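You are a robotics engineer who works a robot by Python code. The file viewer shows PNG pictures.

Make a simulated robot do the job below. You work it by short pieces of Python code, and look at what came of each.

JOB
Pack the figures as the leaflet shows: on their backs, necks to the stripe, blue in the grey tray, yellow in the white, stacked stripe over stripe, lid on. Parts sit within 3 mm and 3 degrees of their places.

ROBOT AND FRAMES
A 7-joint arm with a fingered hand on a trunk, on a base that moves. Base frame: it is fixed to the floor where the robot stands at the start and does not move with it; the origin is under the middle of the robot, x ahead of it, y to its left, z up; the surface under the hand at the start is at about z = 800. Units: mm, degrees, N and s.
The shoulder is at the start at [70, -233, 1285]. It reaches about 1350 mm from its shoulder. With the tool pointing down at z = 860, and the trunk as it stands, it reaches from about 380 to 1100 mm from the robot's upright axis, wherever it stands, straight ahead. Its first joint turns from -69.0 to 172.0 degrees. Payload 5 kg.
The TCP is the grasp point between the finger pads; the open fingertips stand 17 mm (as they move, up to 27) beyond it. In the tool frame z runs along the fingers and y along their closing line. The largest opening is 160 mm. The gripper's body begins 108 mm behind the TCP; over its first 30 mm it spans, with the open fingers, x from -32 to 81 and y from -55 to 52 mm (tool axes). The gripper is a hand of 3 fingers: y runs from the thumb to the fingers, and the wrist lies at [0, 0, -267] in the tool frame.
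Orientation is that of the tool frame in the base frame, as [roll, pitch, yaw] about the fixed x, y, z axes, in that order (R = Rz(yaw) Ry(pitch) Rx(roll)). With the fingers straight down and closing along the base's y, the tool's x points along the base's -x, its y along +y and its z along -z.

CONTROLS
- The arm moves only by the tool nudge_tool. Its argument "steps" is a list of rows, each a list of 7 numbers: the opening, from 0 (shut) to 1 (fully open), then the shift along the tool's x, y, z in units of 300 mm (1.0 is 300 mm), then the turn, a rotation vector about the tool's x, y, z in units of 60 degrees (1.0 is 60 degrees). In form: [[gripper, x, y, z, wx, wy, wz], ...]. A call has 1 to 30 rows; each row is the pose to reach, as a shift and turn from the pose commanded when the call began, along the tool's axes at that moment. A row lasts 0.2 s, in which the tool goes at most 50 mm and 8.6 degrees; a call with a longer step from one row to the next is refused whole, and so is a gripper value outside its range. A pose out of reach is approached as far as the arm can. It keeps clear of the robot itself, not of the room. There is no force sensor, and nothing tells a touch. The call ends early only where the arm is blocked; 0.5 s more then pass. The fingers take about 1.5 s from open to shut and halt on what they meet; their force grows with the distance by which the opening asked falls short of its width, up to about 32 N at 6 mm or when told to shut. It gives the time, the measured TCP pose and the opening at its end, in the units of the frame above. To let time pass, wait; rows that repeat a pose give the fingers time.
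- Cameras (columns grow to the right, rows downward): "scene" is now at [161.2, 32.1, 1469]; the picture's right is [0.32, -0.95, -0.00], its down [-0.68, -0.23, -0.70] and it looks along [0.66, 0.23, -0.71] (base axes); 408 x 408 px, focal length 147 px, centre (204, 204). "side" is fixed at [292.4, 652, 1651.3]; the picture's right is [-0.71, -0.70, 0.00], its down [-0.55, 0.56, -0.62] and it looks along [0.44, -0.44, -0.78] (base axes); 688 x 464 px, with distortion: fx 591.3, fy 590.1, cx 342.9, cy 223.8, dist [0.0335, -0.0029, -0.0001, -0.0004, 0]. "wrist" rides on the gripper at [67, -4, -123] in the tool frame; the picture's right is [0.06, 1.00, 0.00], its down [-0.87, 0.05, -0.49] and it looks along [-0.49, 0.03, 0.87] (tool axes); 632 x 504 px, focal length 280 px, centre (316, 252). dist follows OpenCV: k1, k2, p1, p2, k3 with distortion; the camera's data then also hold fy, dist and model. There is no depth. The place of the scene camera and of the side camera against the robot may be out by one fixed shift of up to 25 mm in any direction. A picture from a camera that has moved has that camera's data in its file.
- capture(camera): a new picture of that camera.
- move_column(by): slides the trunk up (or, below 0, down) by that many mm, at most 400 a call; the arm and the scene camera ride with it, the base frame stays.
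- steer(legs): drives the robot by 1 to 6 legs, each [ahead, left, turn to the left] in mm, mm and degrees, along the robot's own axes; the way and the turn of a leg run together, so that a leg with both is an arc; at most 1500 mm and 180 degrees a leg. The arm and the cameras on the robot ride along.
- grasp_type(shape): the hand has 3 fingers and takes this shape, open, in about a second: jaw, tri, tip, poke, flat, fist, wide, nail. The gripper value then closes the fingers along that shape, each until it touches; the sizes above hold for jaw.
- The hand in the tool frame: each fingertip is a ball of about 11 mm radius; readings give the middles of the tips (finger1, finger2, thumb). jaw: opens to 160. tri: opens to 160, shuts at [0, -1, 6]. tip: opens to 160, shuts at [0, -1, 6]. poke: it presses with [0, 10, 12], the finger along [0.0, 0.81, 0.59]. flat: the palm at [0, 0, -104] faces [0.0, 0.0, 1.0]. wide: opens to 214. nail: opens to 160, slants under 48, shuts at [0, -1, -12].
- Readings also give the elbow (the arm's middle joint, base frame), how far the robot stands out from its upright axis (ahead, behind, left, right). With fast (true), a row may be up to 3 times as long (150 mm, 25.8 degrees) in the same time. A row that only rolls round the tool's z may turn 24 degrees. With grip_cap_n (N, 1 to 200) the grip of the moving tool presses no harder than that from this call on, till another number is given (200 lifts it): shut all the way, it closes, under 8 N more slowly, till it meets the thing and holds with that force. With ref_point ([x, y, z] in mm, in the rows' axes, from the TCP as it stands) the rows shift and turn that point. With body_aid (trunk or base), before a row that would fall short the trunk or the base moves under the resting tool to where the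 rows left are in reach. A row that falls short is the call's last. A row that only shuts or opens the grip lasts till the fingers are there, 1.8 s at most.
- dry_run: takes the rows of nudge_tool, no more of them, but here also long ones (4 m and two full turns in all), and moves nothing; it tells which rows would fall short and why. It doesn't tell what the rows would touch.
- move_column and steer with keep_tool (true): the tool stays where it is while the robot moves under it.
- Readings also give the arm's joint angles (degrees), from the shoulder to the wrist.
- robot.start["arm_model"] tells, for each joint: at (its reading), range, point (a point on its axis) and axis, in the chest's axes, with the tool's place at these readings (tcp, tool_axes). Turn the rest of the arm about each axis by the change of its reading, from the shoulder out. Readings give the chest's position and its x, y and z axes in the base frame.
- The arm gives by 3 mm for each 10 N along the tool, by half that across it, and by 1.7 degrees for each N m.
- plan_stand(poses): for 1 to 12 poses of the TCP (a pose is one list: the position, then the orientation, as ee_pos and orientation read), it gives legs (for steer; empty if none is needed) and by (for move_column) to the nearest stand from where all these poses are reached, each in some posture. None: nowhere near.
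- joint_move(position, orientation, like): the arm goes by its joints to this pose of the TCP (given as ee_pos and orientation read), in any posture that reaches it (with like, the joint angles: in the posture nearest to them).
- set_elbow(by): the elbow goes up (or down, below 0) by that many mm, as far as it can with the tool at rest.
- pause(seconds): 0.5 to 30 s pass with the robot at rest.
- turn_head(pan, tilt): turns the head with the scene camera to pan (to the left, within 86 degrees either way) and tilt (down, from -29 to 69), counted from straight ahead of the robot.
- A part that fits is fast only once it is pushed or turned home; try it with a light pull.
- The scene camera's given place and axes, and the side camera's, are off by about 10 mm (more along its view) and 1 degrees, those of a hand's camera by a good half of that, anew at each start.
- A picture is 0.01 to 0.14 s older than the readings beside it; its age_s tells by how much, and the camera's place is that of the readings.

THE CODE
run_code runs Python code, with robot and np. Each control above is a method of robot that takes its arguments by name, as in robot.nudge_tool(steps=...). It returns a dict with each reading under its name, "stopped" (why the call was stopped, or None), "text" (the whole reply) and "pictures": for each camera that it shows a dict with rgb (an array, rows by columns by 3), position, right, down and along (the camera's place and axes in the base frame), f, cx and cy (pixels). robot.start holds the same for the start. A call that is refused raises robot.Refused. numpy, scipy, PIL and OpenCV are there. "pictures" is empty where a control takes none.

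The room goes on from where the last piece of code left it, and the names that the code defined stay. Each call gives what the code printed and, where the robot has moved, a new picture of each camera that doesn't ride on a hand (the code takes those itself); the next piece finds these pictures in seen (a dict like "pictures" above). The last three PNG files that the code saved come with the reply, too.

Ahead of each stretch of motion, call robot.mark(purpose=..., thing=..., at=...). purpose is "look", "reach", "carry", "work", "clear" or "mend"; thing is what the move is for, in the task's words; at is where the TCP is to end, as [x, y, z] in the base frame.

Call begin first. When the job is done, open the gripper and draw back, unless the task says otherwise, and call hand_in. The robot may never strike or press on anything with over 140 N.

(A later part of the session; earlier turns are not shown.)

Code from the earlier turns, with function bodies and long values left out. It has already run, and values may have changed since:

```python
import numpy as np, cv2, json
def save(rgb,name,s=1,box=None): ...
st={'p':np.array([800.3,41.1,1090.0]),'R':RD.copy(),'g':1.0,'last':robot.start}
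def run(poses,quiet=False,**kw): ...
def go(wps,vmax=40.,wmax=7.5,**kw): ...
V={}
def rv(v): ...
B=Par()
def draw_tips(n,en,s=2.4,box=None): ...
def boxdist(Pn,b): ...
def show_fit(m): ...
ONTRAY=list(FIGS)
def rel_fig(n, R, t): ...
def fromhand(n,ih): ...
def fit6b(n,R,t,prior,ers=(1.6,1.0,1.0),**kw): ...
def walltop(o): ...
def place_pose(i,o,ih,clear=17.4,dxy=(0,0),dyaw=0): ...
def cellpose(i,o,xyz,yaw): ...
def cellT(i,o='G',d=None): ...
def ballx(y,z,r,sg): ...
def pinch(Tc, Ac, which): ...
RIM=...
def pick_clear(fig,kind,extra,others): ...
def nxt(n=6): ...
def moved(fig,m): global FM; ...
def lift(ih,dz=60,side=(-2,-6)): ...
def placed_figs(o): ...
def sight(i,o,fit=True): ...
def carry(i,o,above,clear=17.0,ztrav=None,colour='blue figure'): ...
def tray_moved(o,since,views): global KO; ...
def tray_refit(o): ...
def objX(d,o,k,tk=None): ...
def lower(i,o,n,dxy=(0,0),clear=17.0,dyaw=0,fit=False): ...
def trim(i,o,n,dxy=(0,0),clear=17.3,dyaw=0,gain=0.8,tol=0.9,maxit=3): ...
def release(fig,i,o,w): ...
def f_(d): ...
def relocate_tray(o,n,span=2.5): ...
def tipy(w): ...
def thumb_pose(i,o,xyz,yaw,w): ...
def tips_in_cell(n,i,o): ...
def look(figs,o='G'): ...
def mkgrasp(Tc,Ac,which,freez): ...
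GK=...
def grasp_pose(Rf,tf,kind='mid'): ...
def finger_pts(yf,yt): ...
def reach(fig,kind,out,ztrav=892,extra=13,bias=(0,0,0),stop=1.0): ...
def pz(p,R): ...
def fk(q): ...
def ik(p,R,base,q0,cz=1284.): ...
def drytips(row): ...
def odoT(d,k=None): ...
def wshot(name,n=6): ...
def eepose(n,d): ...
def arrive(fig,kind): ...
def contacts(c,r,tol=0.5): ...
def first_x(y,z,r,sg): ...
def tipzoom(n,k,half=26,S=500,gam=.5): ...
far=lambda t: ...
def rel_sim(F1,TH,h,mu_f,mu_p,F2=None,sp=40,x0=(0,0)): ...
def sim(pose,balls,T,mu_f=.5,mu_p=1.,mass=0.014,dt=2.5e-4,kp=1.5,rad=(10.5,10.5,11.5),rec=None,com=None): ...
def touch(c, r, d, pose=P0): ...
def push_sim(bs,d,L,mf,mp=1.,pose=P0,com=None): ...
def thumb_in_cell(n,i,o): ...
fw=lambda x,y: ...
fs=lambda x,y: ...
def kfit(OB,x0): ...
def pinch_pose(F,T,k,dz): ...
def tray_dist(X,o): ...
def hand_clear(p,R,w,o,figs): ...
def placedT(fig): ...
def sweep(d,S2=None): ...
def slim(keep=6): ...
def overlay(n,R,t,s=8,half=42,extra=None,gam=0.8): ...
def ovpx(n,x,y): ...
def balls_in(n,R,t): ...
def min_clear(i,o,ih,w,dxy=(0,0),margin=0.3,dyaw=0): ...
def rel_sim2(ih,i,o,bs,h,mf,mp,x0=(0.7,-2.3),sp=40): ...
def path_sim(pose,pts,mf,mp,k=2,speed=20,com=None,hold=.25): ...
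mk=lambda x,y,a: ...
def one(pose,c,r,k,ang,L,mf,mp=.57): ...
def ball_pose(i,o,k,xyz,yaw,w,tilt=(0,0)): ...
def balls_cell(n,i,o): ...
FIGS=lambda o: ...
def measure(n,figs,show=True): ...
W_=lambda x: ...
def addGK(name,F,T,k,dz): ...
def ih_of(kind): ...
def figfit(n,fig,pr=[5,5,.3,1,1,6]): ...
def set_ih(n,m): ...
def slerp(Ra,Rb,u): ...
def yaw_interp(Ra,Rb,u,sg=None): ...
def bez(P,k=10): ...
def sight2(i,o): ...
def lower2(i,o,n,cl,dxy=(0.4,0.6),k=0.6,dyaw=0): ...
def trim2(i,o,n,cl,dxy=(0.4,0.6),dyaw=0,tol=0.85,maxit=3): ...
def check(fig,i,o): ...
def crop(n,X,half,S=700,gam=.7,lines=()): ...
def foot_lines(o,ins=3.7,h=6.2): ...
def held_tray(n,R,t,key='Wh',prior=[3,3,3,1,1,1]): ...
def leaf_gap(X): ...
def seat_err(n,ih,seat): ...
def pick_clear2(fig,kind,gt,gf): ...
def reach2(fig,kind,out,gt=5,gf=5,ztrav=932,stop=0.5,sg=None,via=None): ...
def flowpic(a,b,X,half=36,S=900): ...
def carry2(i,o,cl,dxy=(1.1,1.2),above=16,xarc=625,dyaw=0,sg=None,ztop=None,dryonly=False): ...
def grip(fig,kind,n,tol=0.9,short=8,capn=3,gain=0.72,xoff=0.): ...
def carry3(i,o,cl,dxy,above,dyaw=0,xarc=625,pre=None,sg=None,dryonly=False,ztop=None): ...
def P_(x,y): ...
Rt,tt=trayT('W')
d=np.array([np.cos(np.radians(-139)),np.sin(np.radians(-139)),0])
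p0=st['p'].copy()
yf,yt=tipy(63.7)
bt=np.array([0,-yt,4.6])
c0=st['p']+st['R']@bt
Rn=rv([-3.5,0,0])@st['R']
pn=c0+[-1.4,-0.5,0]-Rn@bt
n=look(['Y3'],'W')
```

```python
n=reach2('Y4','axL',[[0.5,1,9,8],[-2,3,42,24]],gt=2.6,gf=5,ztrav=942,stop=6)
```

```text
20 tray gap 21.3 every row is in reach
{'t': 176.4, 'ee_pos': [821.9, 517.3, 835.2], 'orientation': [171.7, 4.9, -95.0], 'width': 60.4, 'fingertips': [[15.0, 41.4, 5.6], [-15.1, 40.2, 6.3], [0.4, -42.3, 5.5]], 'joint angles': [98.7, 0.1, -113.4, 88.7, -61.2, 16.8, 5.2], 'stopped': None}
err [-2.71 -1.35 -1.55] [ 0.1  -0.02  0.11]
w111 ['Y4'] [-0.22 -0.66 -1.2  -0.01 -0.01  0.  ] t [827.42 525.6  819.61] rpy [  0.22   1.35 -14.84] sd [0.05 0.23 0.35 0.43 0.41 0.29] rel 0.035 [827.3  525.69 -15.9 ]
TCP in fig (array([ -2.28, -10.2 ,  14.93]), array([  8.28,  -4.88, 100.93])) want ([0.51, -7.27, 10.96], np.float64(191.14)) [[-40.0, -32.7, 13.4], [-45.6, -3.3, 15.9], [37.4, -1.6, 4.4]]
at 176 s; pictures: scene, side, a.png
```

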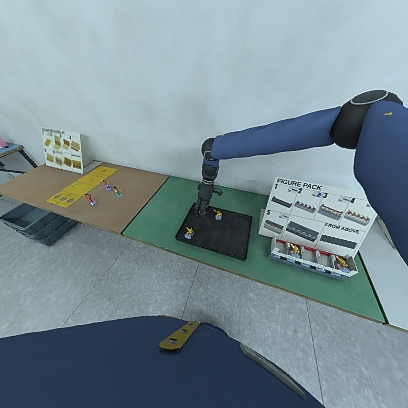

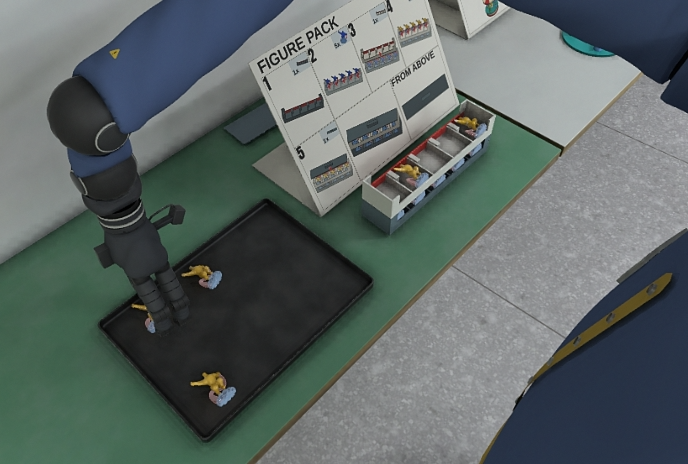

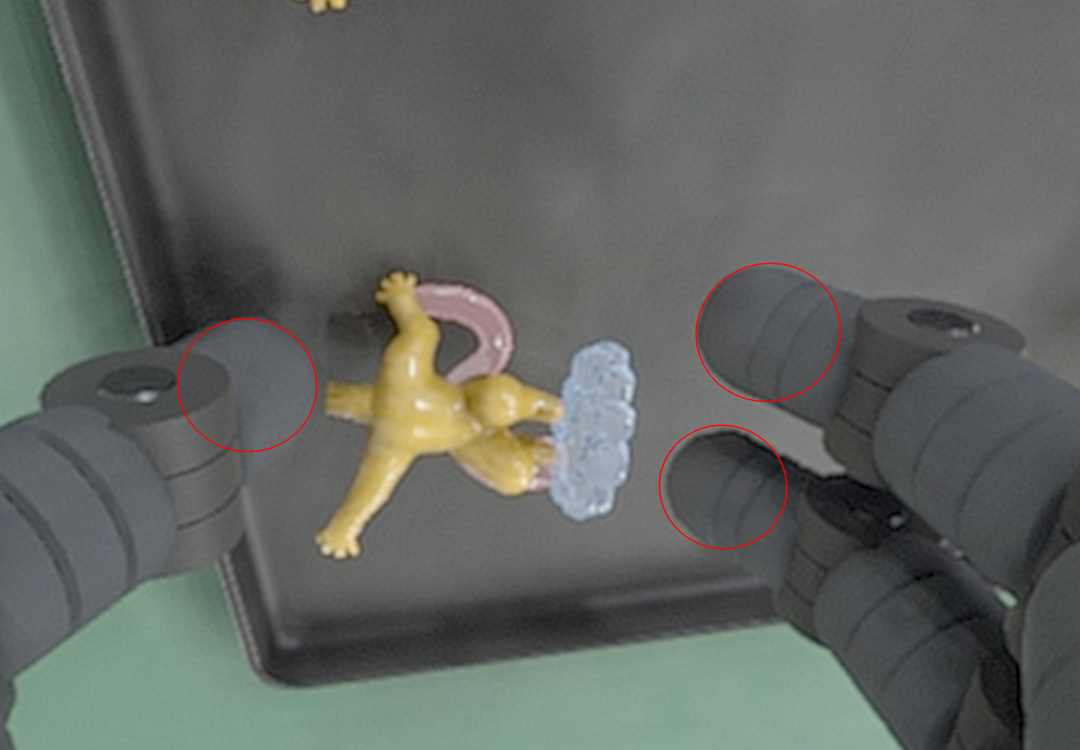

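```python
n,m=grip('Y4','axL',n,xoff=0.8)
```

```text
w111 err in fig [-2.19 -2.7   3.85] yaw -0.03 fig [ 0.12 -0.1   0.  ] [  0.22   1.35 -14.84] rel 0.035
w112 err in fig [-0.99  0.06  1.86] yaw 0.15 fig [ 0.08 -0.07  0.  ] [  0.16   1.64 -14.93] rel 0.035
w113 err in fig [ 0.9  -0.    0.33] yaw 0.16 fig [ 0.1  -0.05  0.  ] [  0.28   1.4  -15.07] rel 0.034
{'t': 178.8, 'ee_pos': [827.3, 519.2, 830.6], 'orientation': [171.7, 4.9, -95.0], 'width': 46.3, 'fingertips': [[14.9, 32.7, 5.4], [-14.2, 33.9, 6.6], [-0.6, -34.8, 4.9]], 'joint angles': [98.3, -0.2, -113.6, 87.8, -61.0, 16.9, 4.7], 'stopped': None}
err [-0.04 -0.66 -1.26] [ 0.1  -0.02  0.19]
w114 t [826.81 526.41 819.82] rpy [  0.85   3.34 -16.68] sd [0.06 0.25 0.37 0.41 0.39 0.28] rel 0.033 TCP in fig (array([ 0.97, -7.55, 11.54]), array([  5.24,  -3.4 , 101.94])) [[-29.4, -29.1, 7.6], [-35.6, 0.2, 9.3], [34.2, -0.0, 3.8]]
at 179 s; pictures: scene, side, a.png
```

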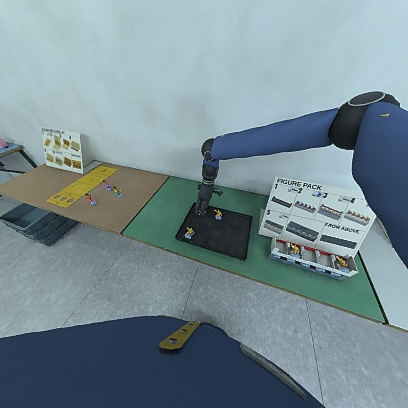

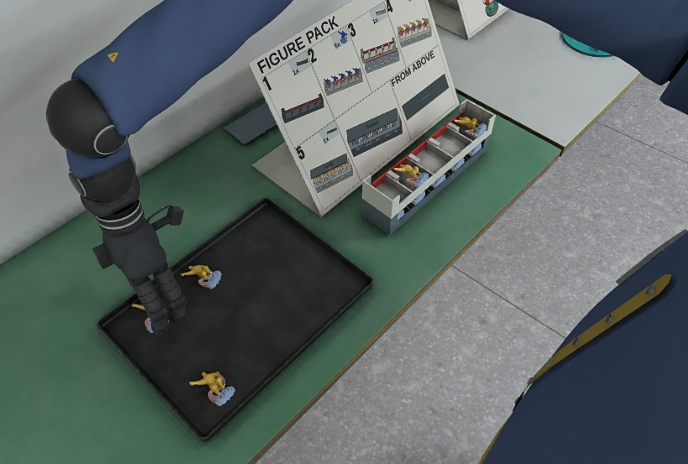

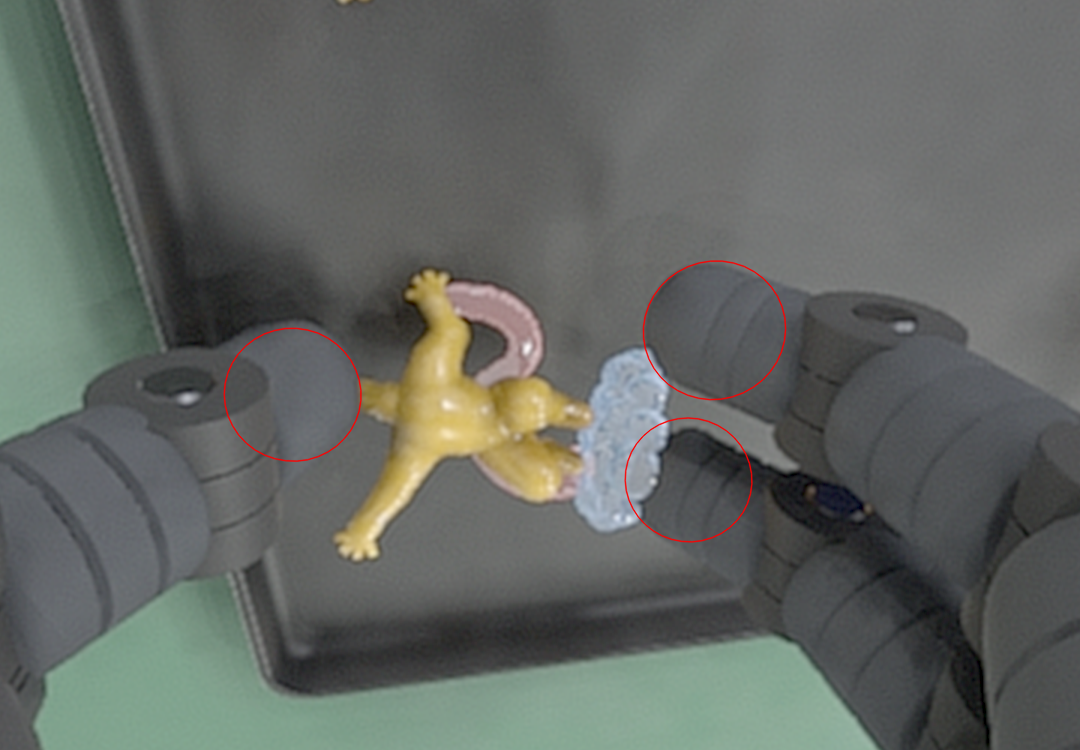

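```python
ONTRAY.remove('Y4'); IH=set_ih(n,m)
cl=min_clear(0,'W',IH,48,(1.0,0.0)); print('cl',cl)
ph,Rh=place_pose(0,'W',IH,cl if cl else 22,(1.0,0.5)); print(ph)
robot.mark(purpose='carry',thing='yellow figure',at=ph.round(1).tolist())
p0=st['p'].copy(); r=go([(p0+[0,0,9],None,None,6)])
n=nxt(); m=fit6b(n,*fromhand(n,IH),[5,5,2,10,10,10]); print(show_fit(m)); print(rel_fig(n,m['R'],m['t']),balls_in(n,m['R'],m['t']),V[n]['width'])
save(draw_tips(n,n,3,(150,110,510,360)),'a.png')
```

```text
cl 21.5
[704.34 102.69 892.31]
{'t': 179.4, 'ee_pos': [828.7, 520.0, 841.8], 'orientation': [171.8, 4.9, -95.0], 'width': 46.3, 'fingertips': [[14.9, 32.7, 5.4], [-15.1, 34.6, 5.6], [-0.6, -34.8, 4.9]], 'joint angles': [99.0, 0.0, -113.1, 88.1, -61.5, 17.3, 4.9], 'stopped': None}
err [1.36 0.14 0.94] [ 0.09 -0.12  0.19]
t [827.85 527.63 830.08] rpy [  0.46   2.98 -16.92] sd [0.06 0.25 0.37 0.41 0.38 0.28] rel 0.031
(array([ 1.37, -7.35, 11.31]), array([  5.42,  -3.89, 102.16])) [[-28.9, -29.0, 7.3], [-35.2, 0.3, 9.3], [34.6, 0.3, 3.5]] 46.3
at 179 s; pictures: scene, side, a.png
```

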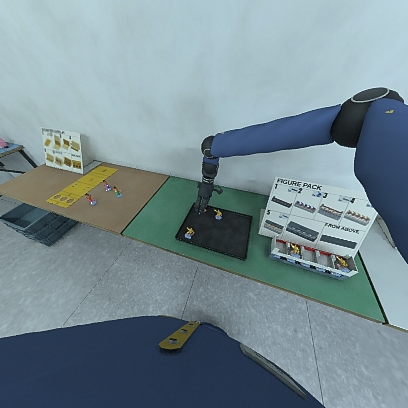

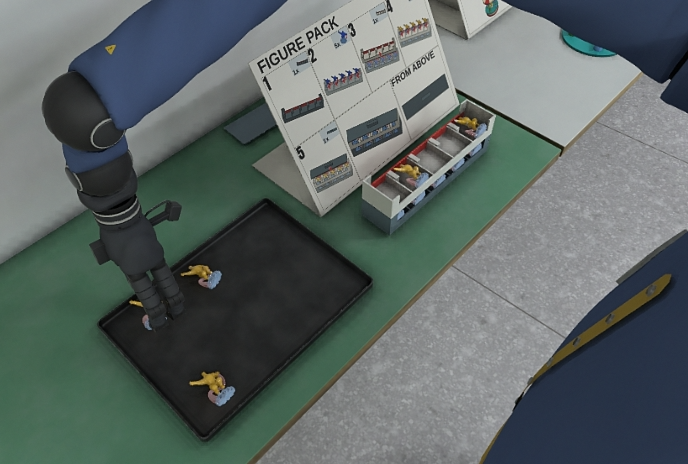

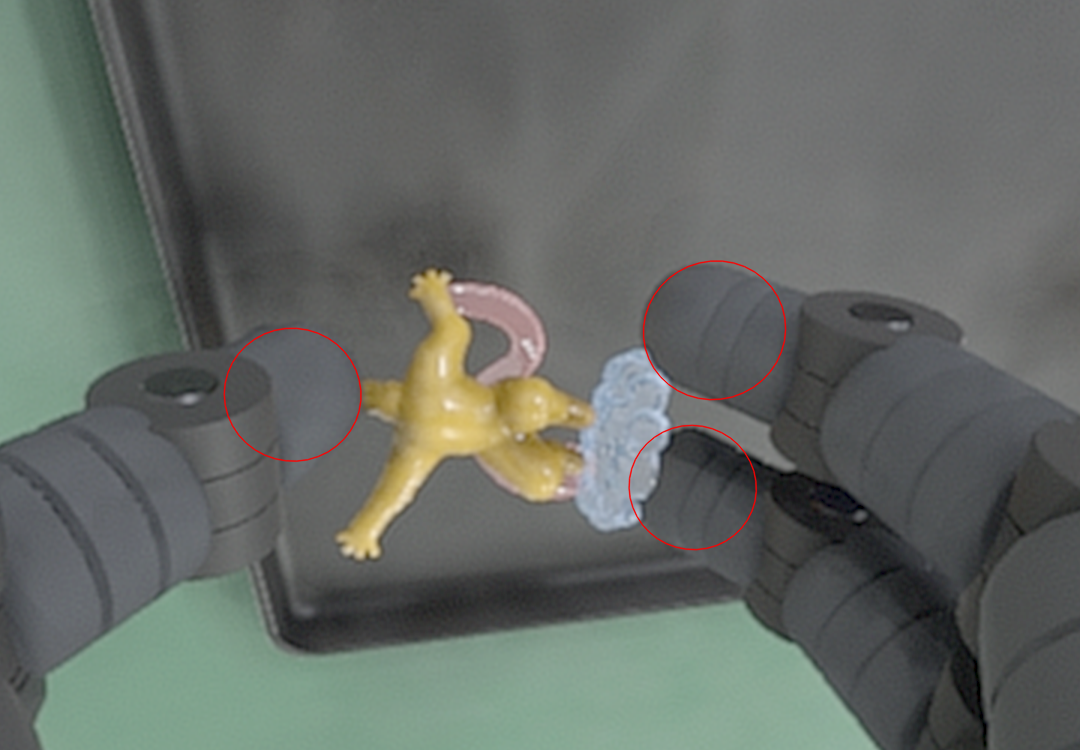

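```python
IH=set_ih(n,m)
ps=carry3(0,'W',21.5,(1.2,-1.0),31,0,xarc=660,pre=np.array([-8,-5,55.]),dryonly=True,ztop=walltop('W')+72)
print(np.array([p for p,R,g in ps]).round(0).tolist())
for dy in (-1,0,1,2):
    ph,Rh=place_pose(0,'W',IH,21.5,(1.2,dy)); print(dy,[hand_clear(ph,Rh,w,'W',{})['tray'] for w in (46.5,54,60)])
```

```text
16 every row is in reach gaps [346.3 345.9 337.9 309.3 277.7 244.7 210.  173.5 136.8 101.6  69.5  37.   21.9  19.1  11.    7.8]
[[826.0, 519.0, 853.0], [822.0, 516.0, 878.0], [812.0, 506.0, 900.0], [786.0, 478.0, 913.0], [763.0, 446.0, 923.0], [742.0, 412.0, 932.0], [724.0, 376.0, 939.0], [708.0, 338.0, 943.0], [695.0, 300.0, 947.0], [684.0, 261.0, 949.0], [676.0, 221.0, 950.0], [671.0, 180.0, 950.0], [673.0, 140.0, 948.0], [691.0, 105.0, 944.0], [704.0, 101.0, 930.0], [705.0, 101.0, 923.0]]
-1 [[4.6, 4.9, 0.5], [4.4, 5.9, 1.3], [5.0, 7.1, 2.7]]
0 [[4.4, 3.9, 0.5], [4.4, 4.9, 1.3], [5.0, 6.1, 2.7]]
1 [[4.2, 2.9, 0.5], [4.4, 3.9, 1.2], [5.0, 5.2, 2.3]]
2 [[4.2, 1.9, -0.3], [4.4, 2.9, 0.4], [5.0, 4.2, 1.6]]
at 179 s; pictures: scene, side
```

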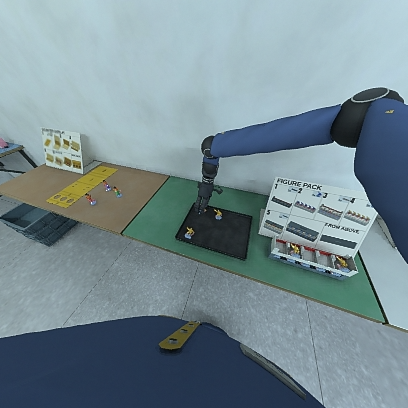

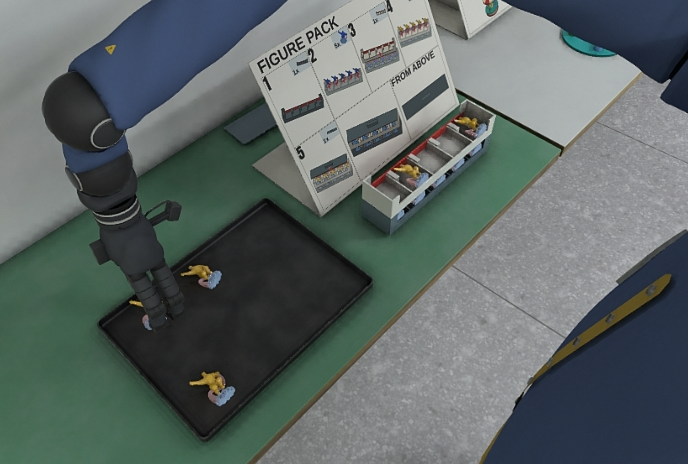

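```python
n,m=carry3(0,'W',21.7,(1.2,-0.3),30,0,xarc=670,pre=np.array([-8,-5,55.]),ztop=walltop('W')+72)
print(balls_cell(n,0,'W'))
```

```text
16 every row is in reach gaps [346.3 345.9 338.3 309.  277.  243.7 208.9 172.4 135.8 100.1  66.8  36.9  21.9  18.9  10.1   7.2]
{'t': 183.2, 'ee_pos': [704.9, 100.1, 921.8], 'orientation': [171.6, 5.3, -76.9], 'width': 46.3, 'fingertips': [[14.9, 32.7, 5.4], [-15.1, 34.6, 5.6], [-0.6, -34.8, 4.9]], 'joint angles': [111.1, 42.8, -118.6, 126.8, -68.1, 13.6, -21.6], 'stopped': None}
err [ 0.07 -2.07 -0.71] [ 0.29  0.22 -0.27]
w116 edges 145/145 cross 100 med 0.19 e_w116 [-0.8   0.09  0.41 -0.01  0.02 -0.03] tcp [704.2  100.44 922.75]
IH (array([ 1.87, -4.76, 40.83]), array([ 0.3 ,  0.19, -0.33])) fit (array([ 1.99, -4.84, 40.88]), array([1.85, 4.24, 1.08])) rel 0.039 [[-29.3, -28.7, 7.2], [-35.5, 0.6, 8.6], [34.4, 0.4, 4.0]] {'tray': [34.2, 15.2, 8.6]}
[[-26.2 -34.3  49.3]
 [-32.8  -5.1  52.1]
 [ 36.6  -3.9  42.4]]
at 183 s; pictures: scene, side, a.png
```

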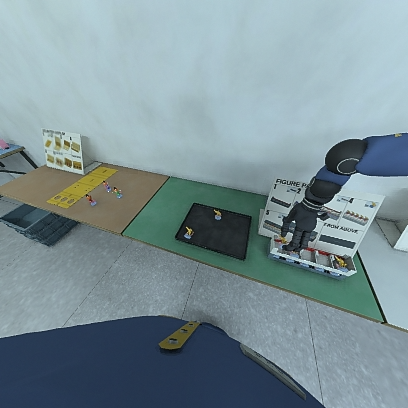

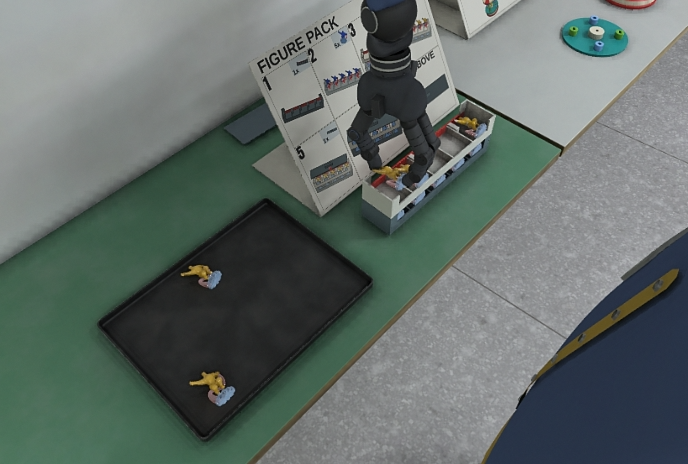

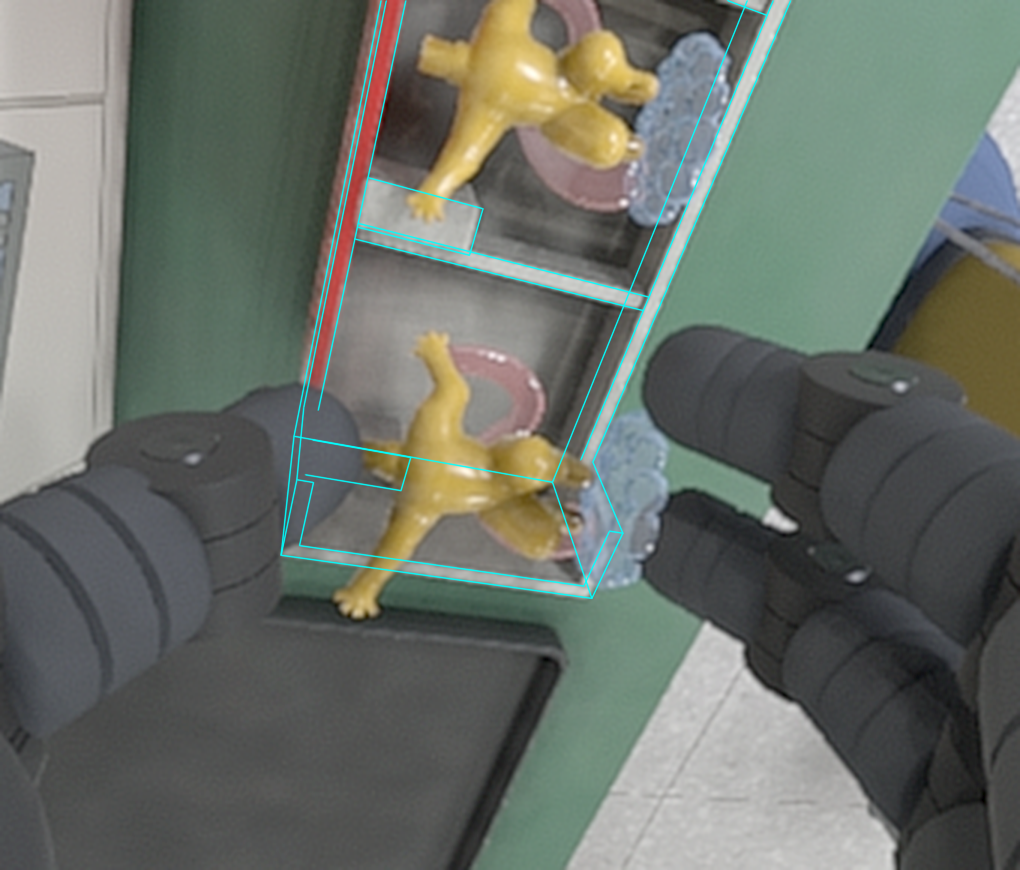

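```python
n,m=lower2(0,'W',n,21.8,(1.7,0.7),0.6,0.5); print(balls_cell(n,0,'W'))
```

```text
{'t': 184.7, 'ee_pos': [706.1, 103.3, 891.2], 'orientation': [171.5, 4.9, -75.9], 'width': 46.3, 'fingertips': [[14.9, 32.7, 5.4], [-15.1, 34.6, 5.6], [-0.6, -34.8, 4.9]], 'joint angles': [109.0, 41.4, -120.1, 125.7, -66.8, 11.1, -22.8], 'stopped': None}
err [ 0.34 -0.94 -1.24] [ 0.17  0.42 -0.1 ]
w117 edges 136/140 cross 102 med 0.18 e_w117 [-0.23  0.39  0.28 -0.    0.   -0.01] tcp [706.29 103.9  892.27]
IH (array([ 3.83, -1.44, 10.29]), array([-0.12,  0.22,  0.75])) fit (array([ 3.91, -1.34, 10.06]), array([0.37, 3.81, 1.96])) rel 0.039 [[-29.1, -29.1, 7.2], [-35.4, 0.2, 9.2], [34.4, 0.2, 4.1]] {'tray': [4.3, 3.0, 0.3]}
[[-23.7 -31.4  19. ]
 [-30.8  -2.4  21.6]
 [ 38.5   0.1  11.8]]
at 185 s; pictures: scene, side, a.png
```

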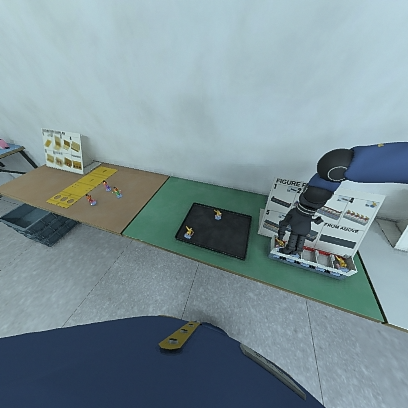

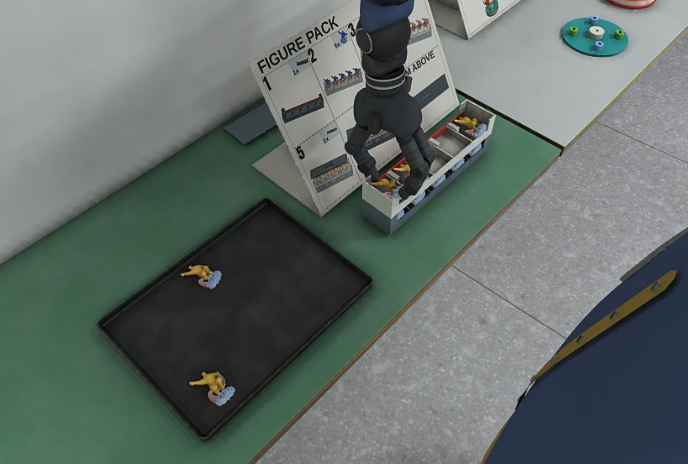

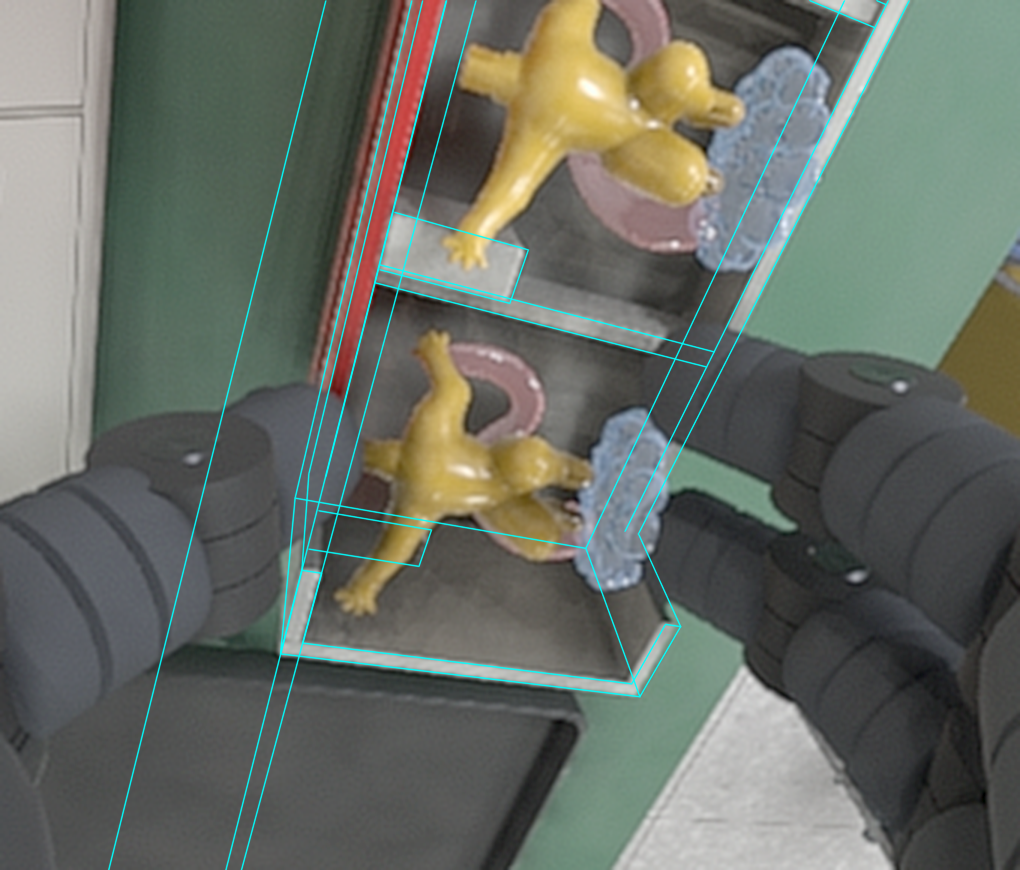

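```python
n,_=release('Y4',0,'W',60)
save(draw_tips(n,n,3,(150,90,510,380)),'a.png')
```

```text
{'t': 185.9, 'ee_pos': [706.3, 105.0, 890.9], 'orientation': [171.6, 4.9, -75.9], 'width': 59.5, 'fingertips': [[15.5, 40.7, 5.9], [-15.1, 40.4, 7.1], [-0.6, -41.7, 5.2]], 'joint angles': [109.0, 41.3, -120.0, 125.7, -66.8, 11.1, -22.7], 'stopped': None}
err [ 0.54  0.76 -1.54] [ 0.19  0.33 -0.11]
w118 edges 140/143 cross 103 med 0.21 e_w118 [ 0.24  0.32  0.49  0.    0.   -0.  ] tcp [706.43 104.8  892.01]
Y4 LIES [ 1.74 -2.17 -0.53] [ 1.15  1.91 -0.43] yaw~-1.5 rel 0.036
hand (array([ 6.22, -7.88, 21.2 ]), array([  8.37,  -4.9 , 103.86]))
at 186 s; pictures: scene, side, b.png, a.png
```

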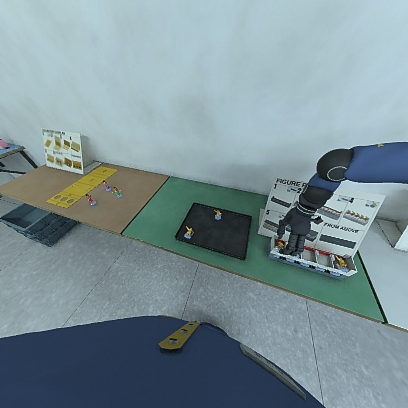

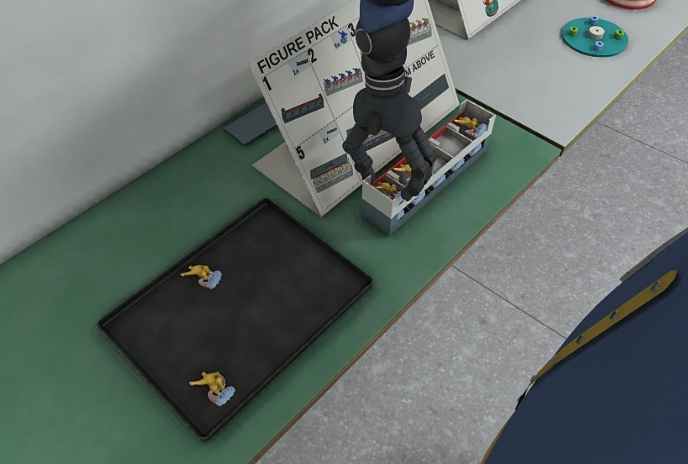

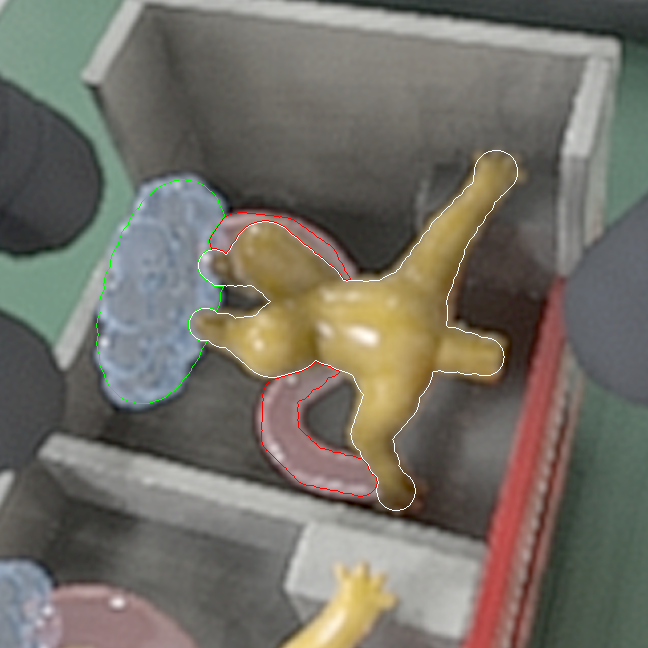

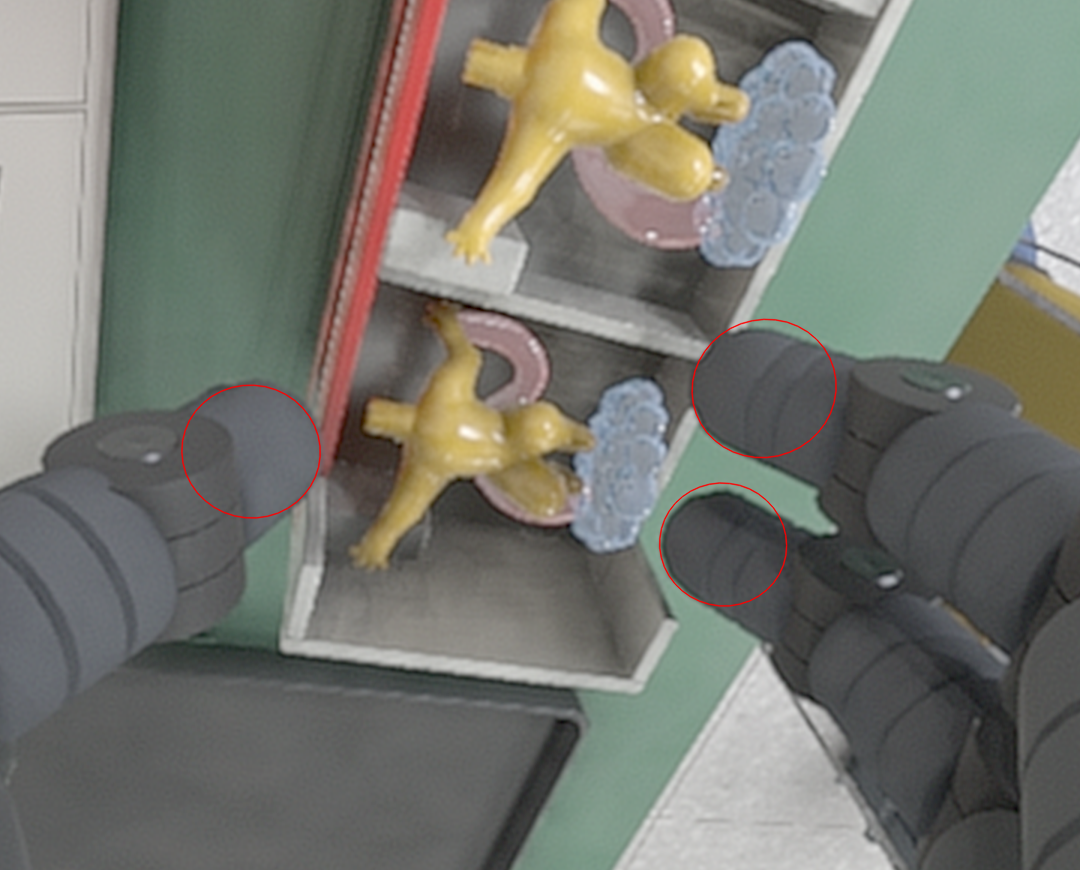

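```python
slim()
n=reach2('Y5','axL',[[0,-2,8,8],[-2,-4,48,24]],gt=2.6,gf=3.6,ztrav=945,stop=7.5,via=[np.array([690,240,965.]),np.array([815,390,950.])])
te,Re=eepose(n,B.v); fp=finger_pts(*tipy(V[n]['width'])); X=fp[:,:3]@Re.T+te; d=boxdist(X,RIM)-fp[:,3]; print([d[fp[:,4]==j].min().round(1) for j in range(3)])
```

```text
14 tray gap 34.5 every row is in reach
{'t': 189.0, 'ee_pos': [833.5, 422.8, 837.9], 'orientation': [171.7, 4.9, -62.8], 'width': 59.5, 'fingertips': [[15.5, 40.7, 5.9], [-15.1, 40.4, 7.1], [-0.6, -41.7, 5.2]], 'joint angles': [101.1, 5.0, -117.2, 92.0, -63.3, 19.5, -30.0], 'stopped': None}
err [ 0.63  2.78 -0.25] [0.1  0.03 0.1 ]
w119 [] [0. 0. 0. 0. 0. 0.] t [832.16 428.08 819.62] rpy [-0.45  1.22 17.23] sd [0.16 0.17 0.37 0.41 0.4  0.27] rel 0.035 [830.78 427.09  16.31]
TCP in fig (array([ 1.46, -5.31, 18.17]), array([  8.25,  -4.96, 100.8 ])) want ([0.51, -7.27, 10.96], np.float64(191.14)) [[-35.8, -27.6, 16.5], [-41.4, 1.8, 19.1], [40.7, 3.1, 7.7]]
[np.float64(66.4), np.float64(80.3), np.float64(2.8)]
at 189 s; pictures: scene, side, a.png
```

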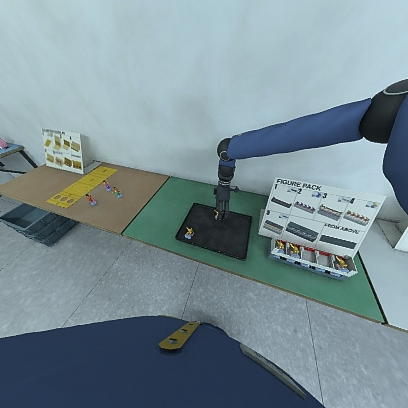

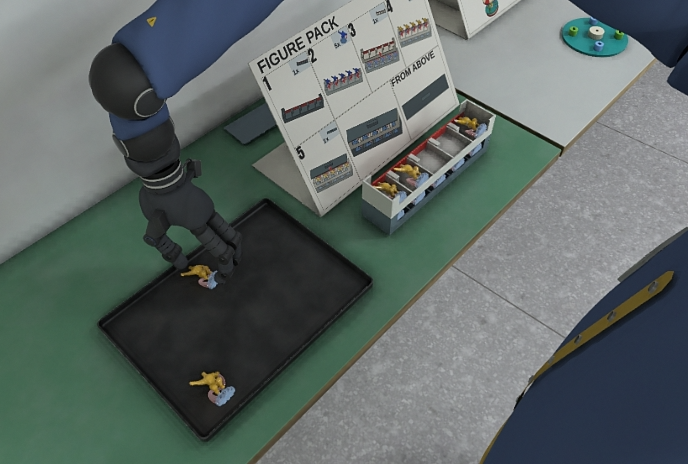

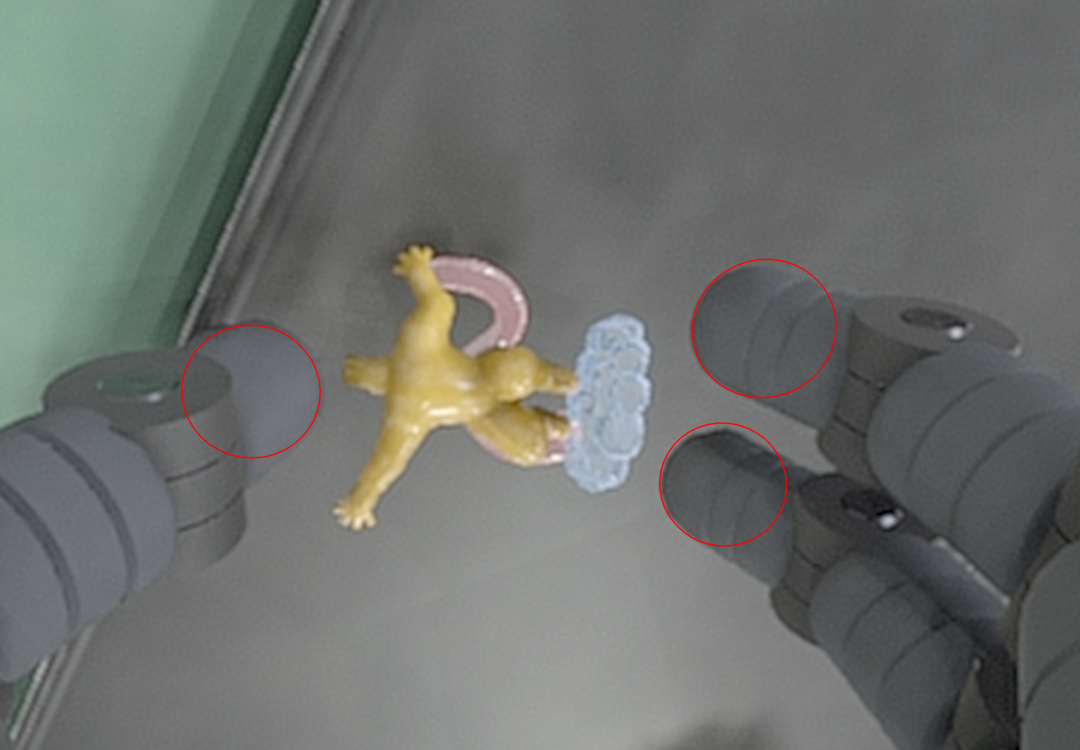

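```python
n,m=grip('Y5','axL',n,xoff=1.9)
```

```text
w119 err in fig [1.18 1.77 6.93] yaw -0.12 fig [1.38 0.99 0.  ] [-0.45  1.22 17.23] rel 0.035
w120 err in fig [-0.61 -0.58  1.88] yaw -0.08 fig [1.32 0.67 0.  ] [-0.39  1.88 17.48] rel 0.032
w121 err in fig [-1.74  0.37  0.28] yaw 0.08 fig [1.99 0.39 0.  ] [-0.4   1.84 17.31] rel 0.033
w122 err in fig [-1.86  0.45 -0.23] yaw 0.20 fig [3.47 0.33 0.  ] [-0.25  1.73 16.87] rel 0.032
NOT CLOSED
at 191 s; pictures: scene, side
```

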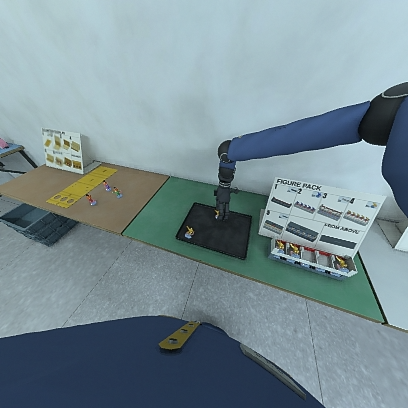

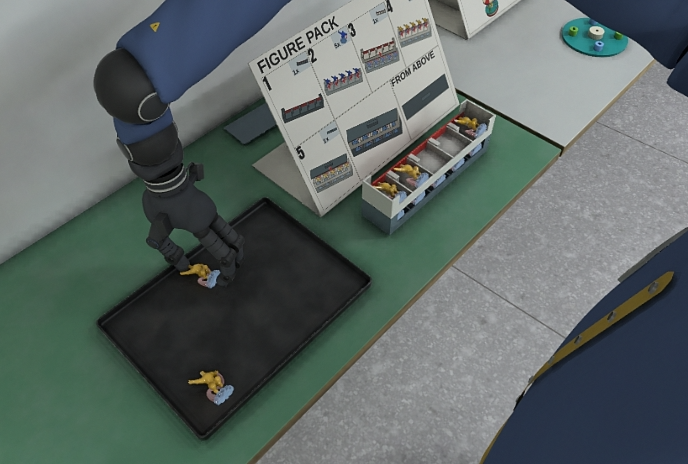

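```python
fig='Y5'; w=GK['axL'][2]; n='w122'; te=eepose(n,B.v)[0]
m=figfit(n,fig); print(balls_in(n,m['R'],m['t']),V[n]['width'])
B.v['Y5'][:2]=m['t'][:2]
r=run([(st['p'].copy(),st['R'].copy(),(w-8)/160)],grip_cap_n=3)
n=nxt(); B.v['e_'+n][:3]=(te-eepose(n,B.v)[0])*.6
m=figfit(n,fig,[5,5,.3,3,3,8]); print(n,show_fit(m),'TCP in fig',rel_fig(n,m['R'],m['t']),balls_in(n,m['R'],m['t']))
save(draw_tips(n,n,3,(150,110,510,360)),'a.png')
```

```text
[[-41.1, -28.8, 7.5], [-46.5, 0.6, 10.1], [35.9, 1.1, 1.3]] 59.4
{'t': 192.2, 'ee_pos': [832.9, 419.6, 830.6], 'orientation': [171.8, 5.1, -62.9], 'width': 47.0, 'fingertips': [[15.1, 31.8, 5.7], [-15.0, 35.2, 6.3], [-0.4, -35.3, 4.9]], 'joint angles': [100.6, 5.1, -117.5, 92.0, -63.0, 18.9, -30.1], 'stopped': None}
err [-1.1   0.42  0.64] [ 0.32  0.04 -0.09]
w123 t [830.55 425.66 820.3 ] rpy [-0.92  0.81 14.16] sd [0.17 0.19 0.36 0.39 0.37 0.27] rel 0.033 TCP in fig (array([ 0.98, -6.62, 10.26]), array([  7.24,  -5.73, 103.02])) [[-29.4, -28.8, 6.9], [-36.1, 0.3, 9.9], [34.0, 2.0, 1.3]]
at 192 s; pictures: scene, side, a.png
```

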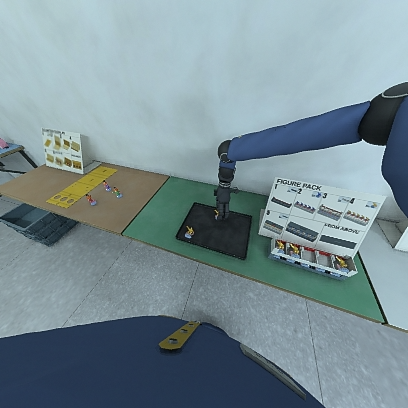

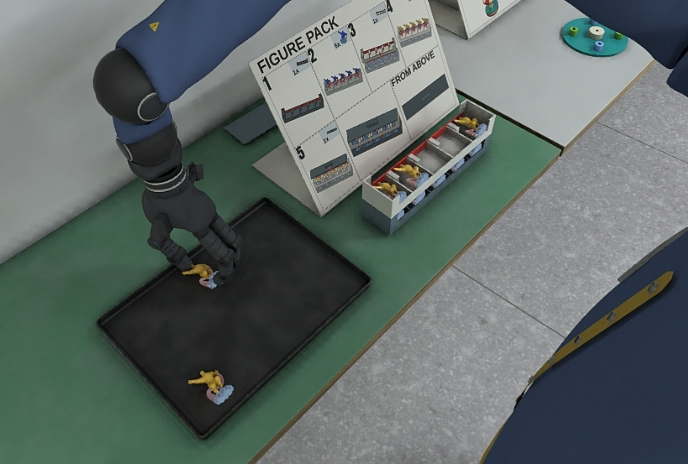

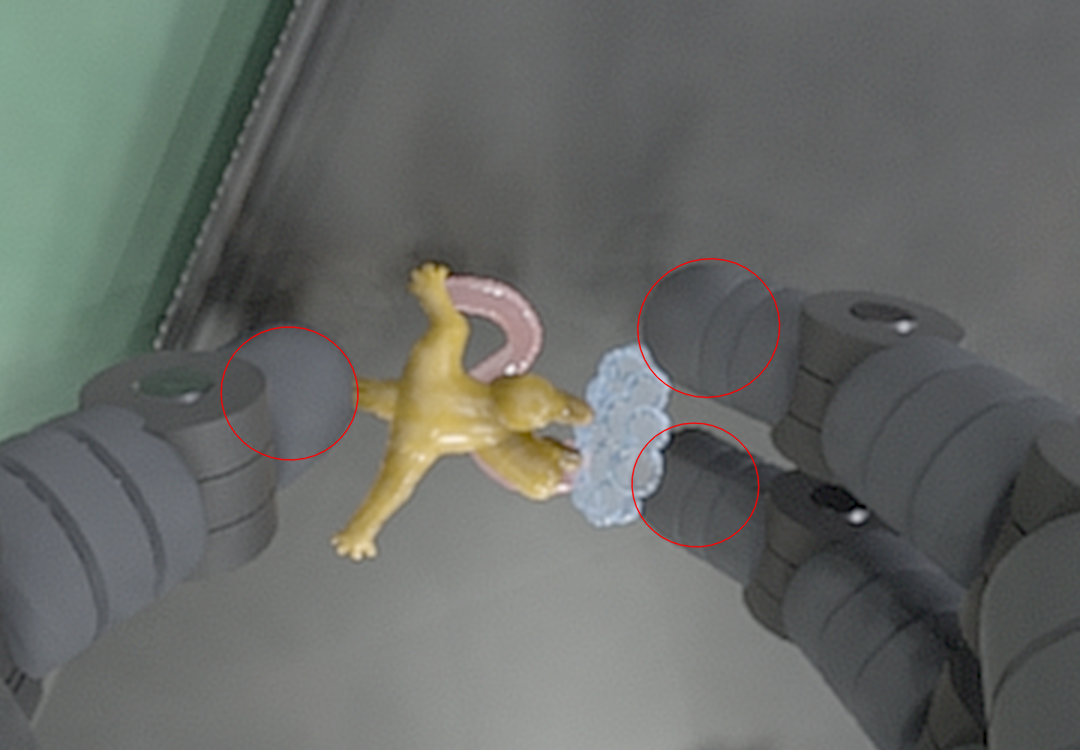

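```python
ONTRAY.remove('Y5'); IH=set_ih(n,m); bl0=np.array(balls_in(n,m['R'],m['t']))
cl=min_clear(3,'W',IH,48,(0.5,1.0)); print('cl',cl)
ph,Rh=place_pose(3,'W',IH,cl,(0.5,1.0)); print(ph)
robot.mark(purpose='carry',thing='yellow figure',at=ph.round(1).tolist())
p0=st['p'].copy(); r=go([(p0+[-1,0,10],None,None,6)])
n=nxt(); m=fit6b(n,*fromhand(n,IH),[5,5,2,10,10,10]); print(show_fit(m)); bl=np.array(balls_in(n,m['R'],m['t'])); print(rel_fig(n,m['R'],m['t']),bl.tolist(),V[n]['width'])
assert np.abs(bl-bl0).max()<1.3
IH=set_ih(n,m)
n,m=carry3(3,'W',cl,(0.5,1.2),18,0.5,xarc=622,pre=np.array([-12,-4,58.]),ztop=walltop('W')+72)
print(balls_cell(n,3,'W'))
```

```text
cl 21.75
[703.98 -69.19 892.56]
{'t': 193.1, 'ee_pos': [833.4, 419.0, 840.6], 'orientation': [171.8, 5.1, -62.9], 'width': 46.2, 'fingertips': [[15.1, 31.8, 5.7], [-15.0, 35.2, 6.3], [-0.4, -35.3, 4.9]], 'joint angles': [101.2, 5.4, -117.0, 92.6, -63.4, 19.3, -29.9], 'stopped': None}
err [ 0.4  -0.18  0.64] [ 0.32  0.04 -0.09]
t [830.66 424.31 830.85] rpy [-0.57  1.22 14.22] sd [0.16 0.18 0.36 0.39 0.36 0.26] rel 0.034
(array([ 0.69, -6.02,  9.6 ]), array([  6.86,  -5.33, 103.03])) [[-29.3, -28.1, 6.1], [-36.0, 1.0, 8.9], [33.4, 2.4, 0.9]] 46.2
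19 every row is in reach gaps [221.4 221.9 218.6 190.6 162.8 134.3 104.7  74.   44.3  27.9  25.4  35.4  56.1  54.   50.8  46.5  34.6  21.4  15.1]
{'t': 197.4, 'ee_pos': [703.6, -66.9, 909.8], 'orientation': [171.8, 5.1, -75.5], 'width': 45.9, 'fingertips': [[15.1, 31.8, 5.7], [-15.0, 35.2, 6.3], [-0.4, -35.3, 4.9]], 'joint angles': [115.6, 58.7, -125.8, 124.4, -73.4, 12.5, -42.4], 'stopped': None}
err [-0.22  1.55 -0.76] [0.05 0.02 0.33]
w125 edges 216/219 cross 141 med 0.26 e_w125 [ 0.56  1.22 -0.21 -0.   -0.01 -0.02] tcp [704.17 -66.27 910.01]
IH (array([ 2.12,  0.59, 29.58]), array([0.1 , 0.06, 0.78])) fit (array([ 2.14,  0.22, 29.38]), array([0.78, 2.06, 0.73])) rel 0.041 [[-29.0, -27.8, 6.5], [-36.0, 1.3, 8.5], [33.2, 3.1, 1.5]] {'tray': [21.4, 24.1, 15.0]}
[[-26.3 -28.   36.5]
 [-33.6   0.9  39.2]
 [ 35.4   3.7  29.8]]
at 197 s; pictures: scene, side, a.png
```

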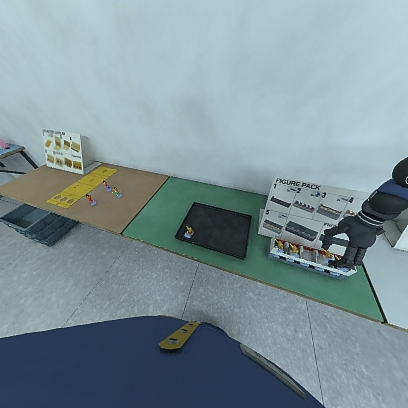

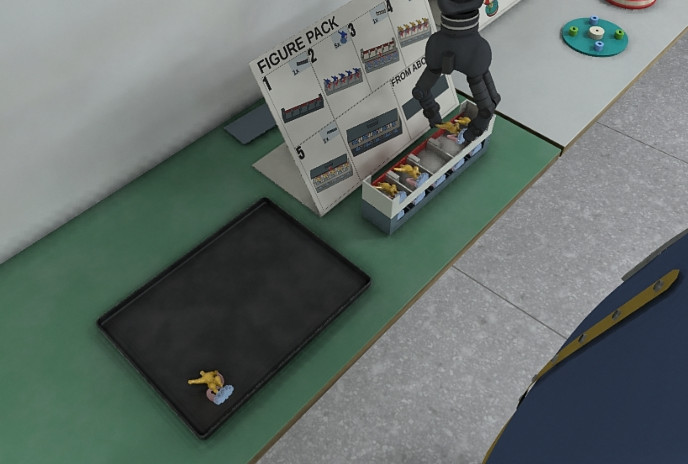

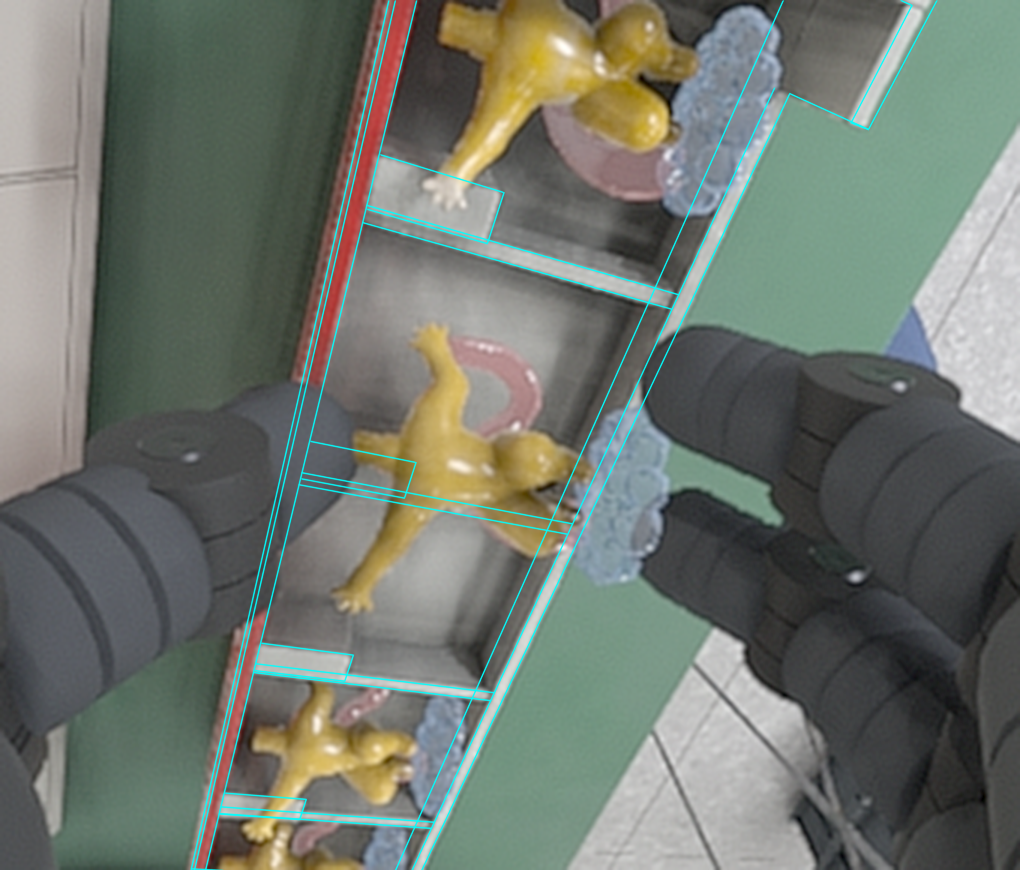

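```python
IH=set_ih(n,m)
n,m=lower2(3,'W',n,21.6,(0.7,1.6),0.6,1.3); print(balls_cell(n,3,'W'))
```

```text
{'t': 198.4, 'ee_pos': [705.4, -68.4, 892.8], 'orientation': [171.8, 5.4, -74.5], 'width': 45.9, 'fingertips': [[15.1, 31.8, 5.7], [-15.0, 35.2, 6.3], [-0.4, -35.3, 4.9]], 'joint angles': [114.0, 58.6, -126.1, 123.7, -72.5, 11.1, -43.9], 'stopped': None}
err [1.44 0.57 0.  ] [ 0.34  0.1  -0.06]
w126 edges 224/233 cross 152 med 0.29 e_w126 [-0.05  0.53  0.02 -0.03  0.   -0.01] tcp [704.93 -67.41 893.18]
IH (array([ 2.79, -0.91, 12.56]), array([0.19, 0.02, 0.94])) fit (array([ 2.71, -0.6 , 12.19]), array([0.15, 1.32, 1.51])) rel 0.039 [[-28.7, -28.3, 6.8], [-35.9, 0.7, 9.4], [33.3, 2.9, 1.5]] {'tray': [4.9, 7.2, 1.2]}
[[-25.1 -29.7  19.6]
 [-32.9  -0.9  22.4]
 [ 36.    3.2  12.9]]
at 198 s; pictures: scene, side, a.png
```

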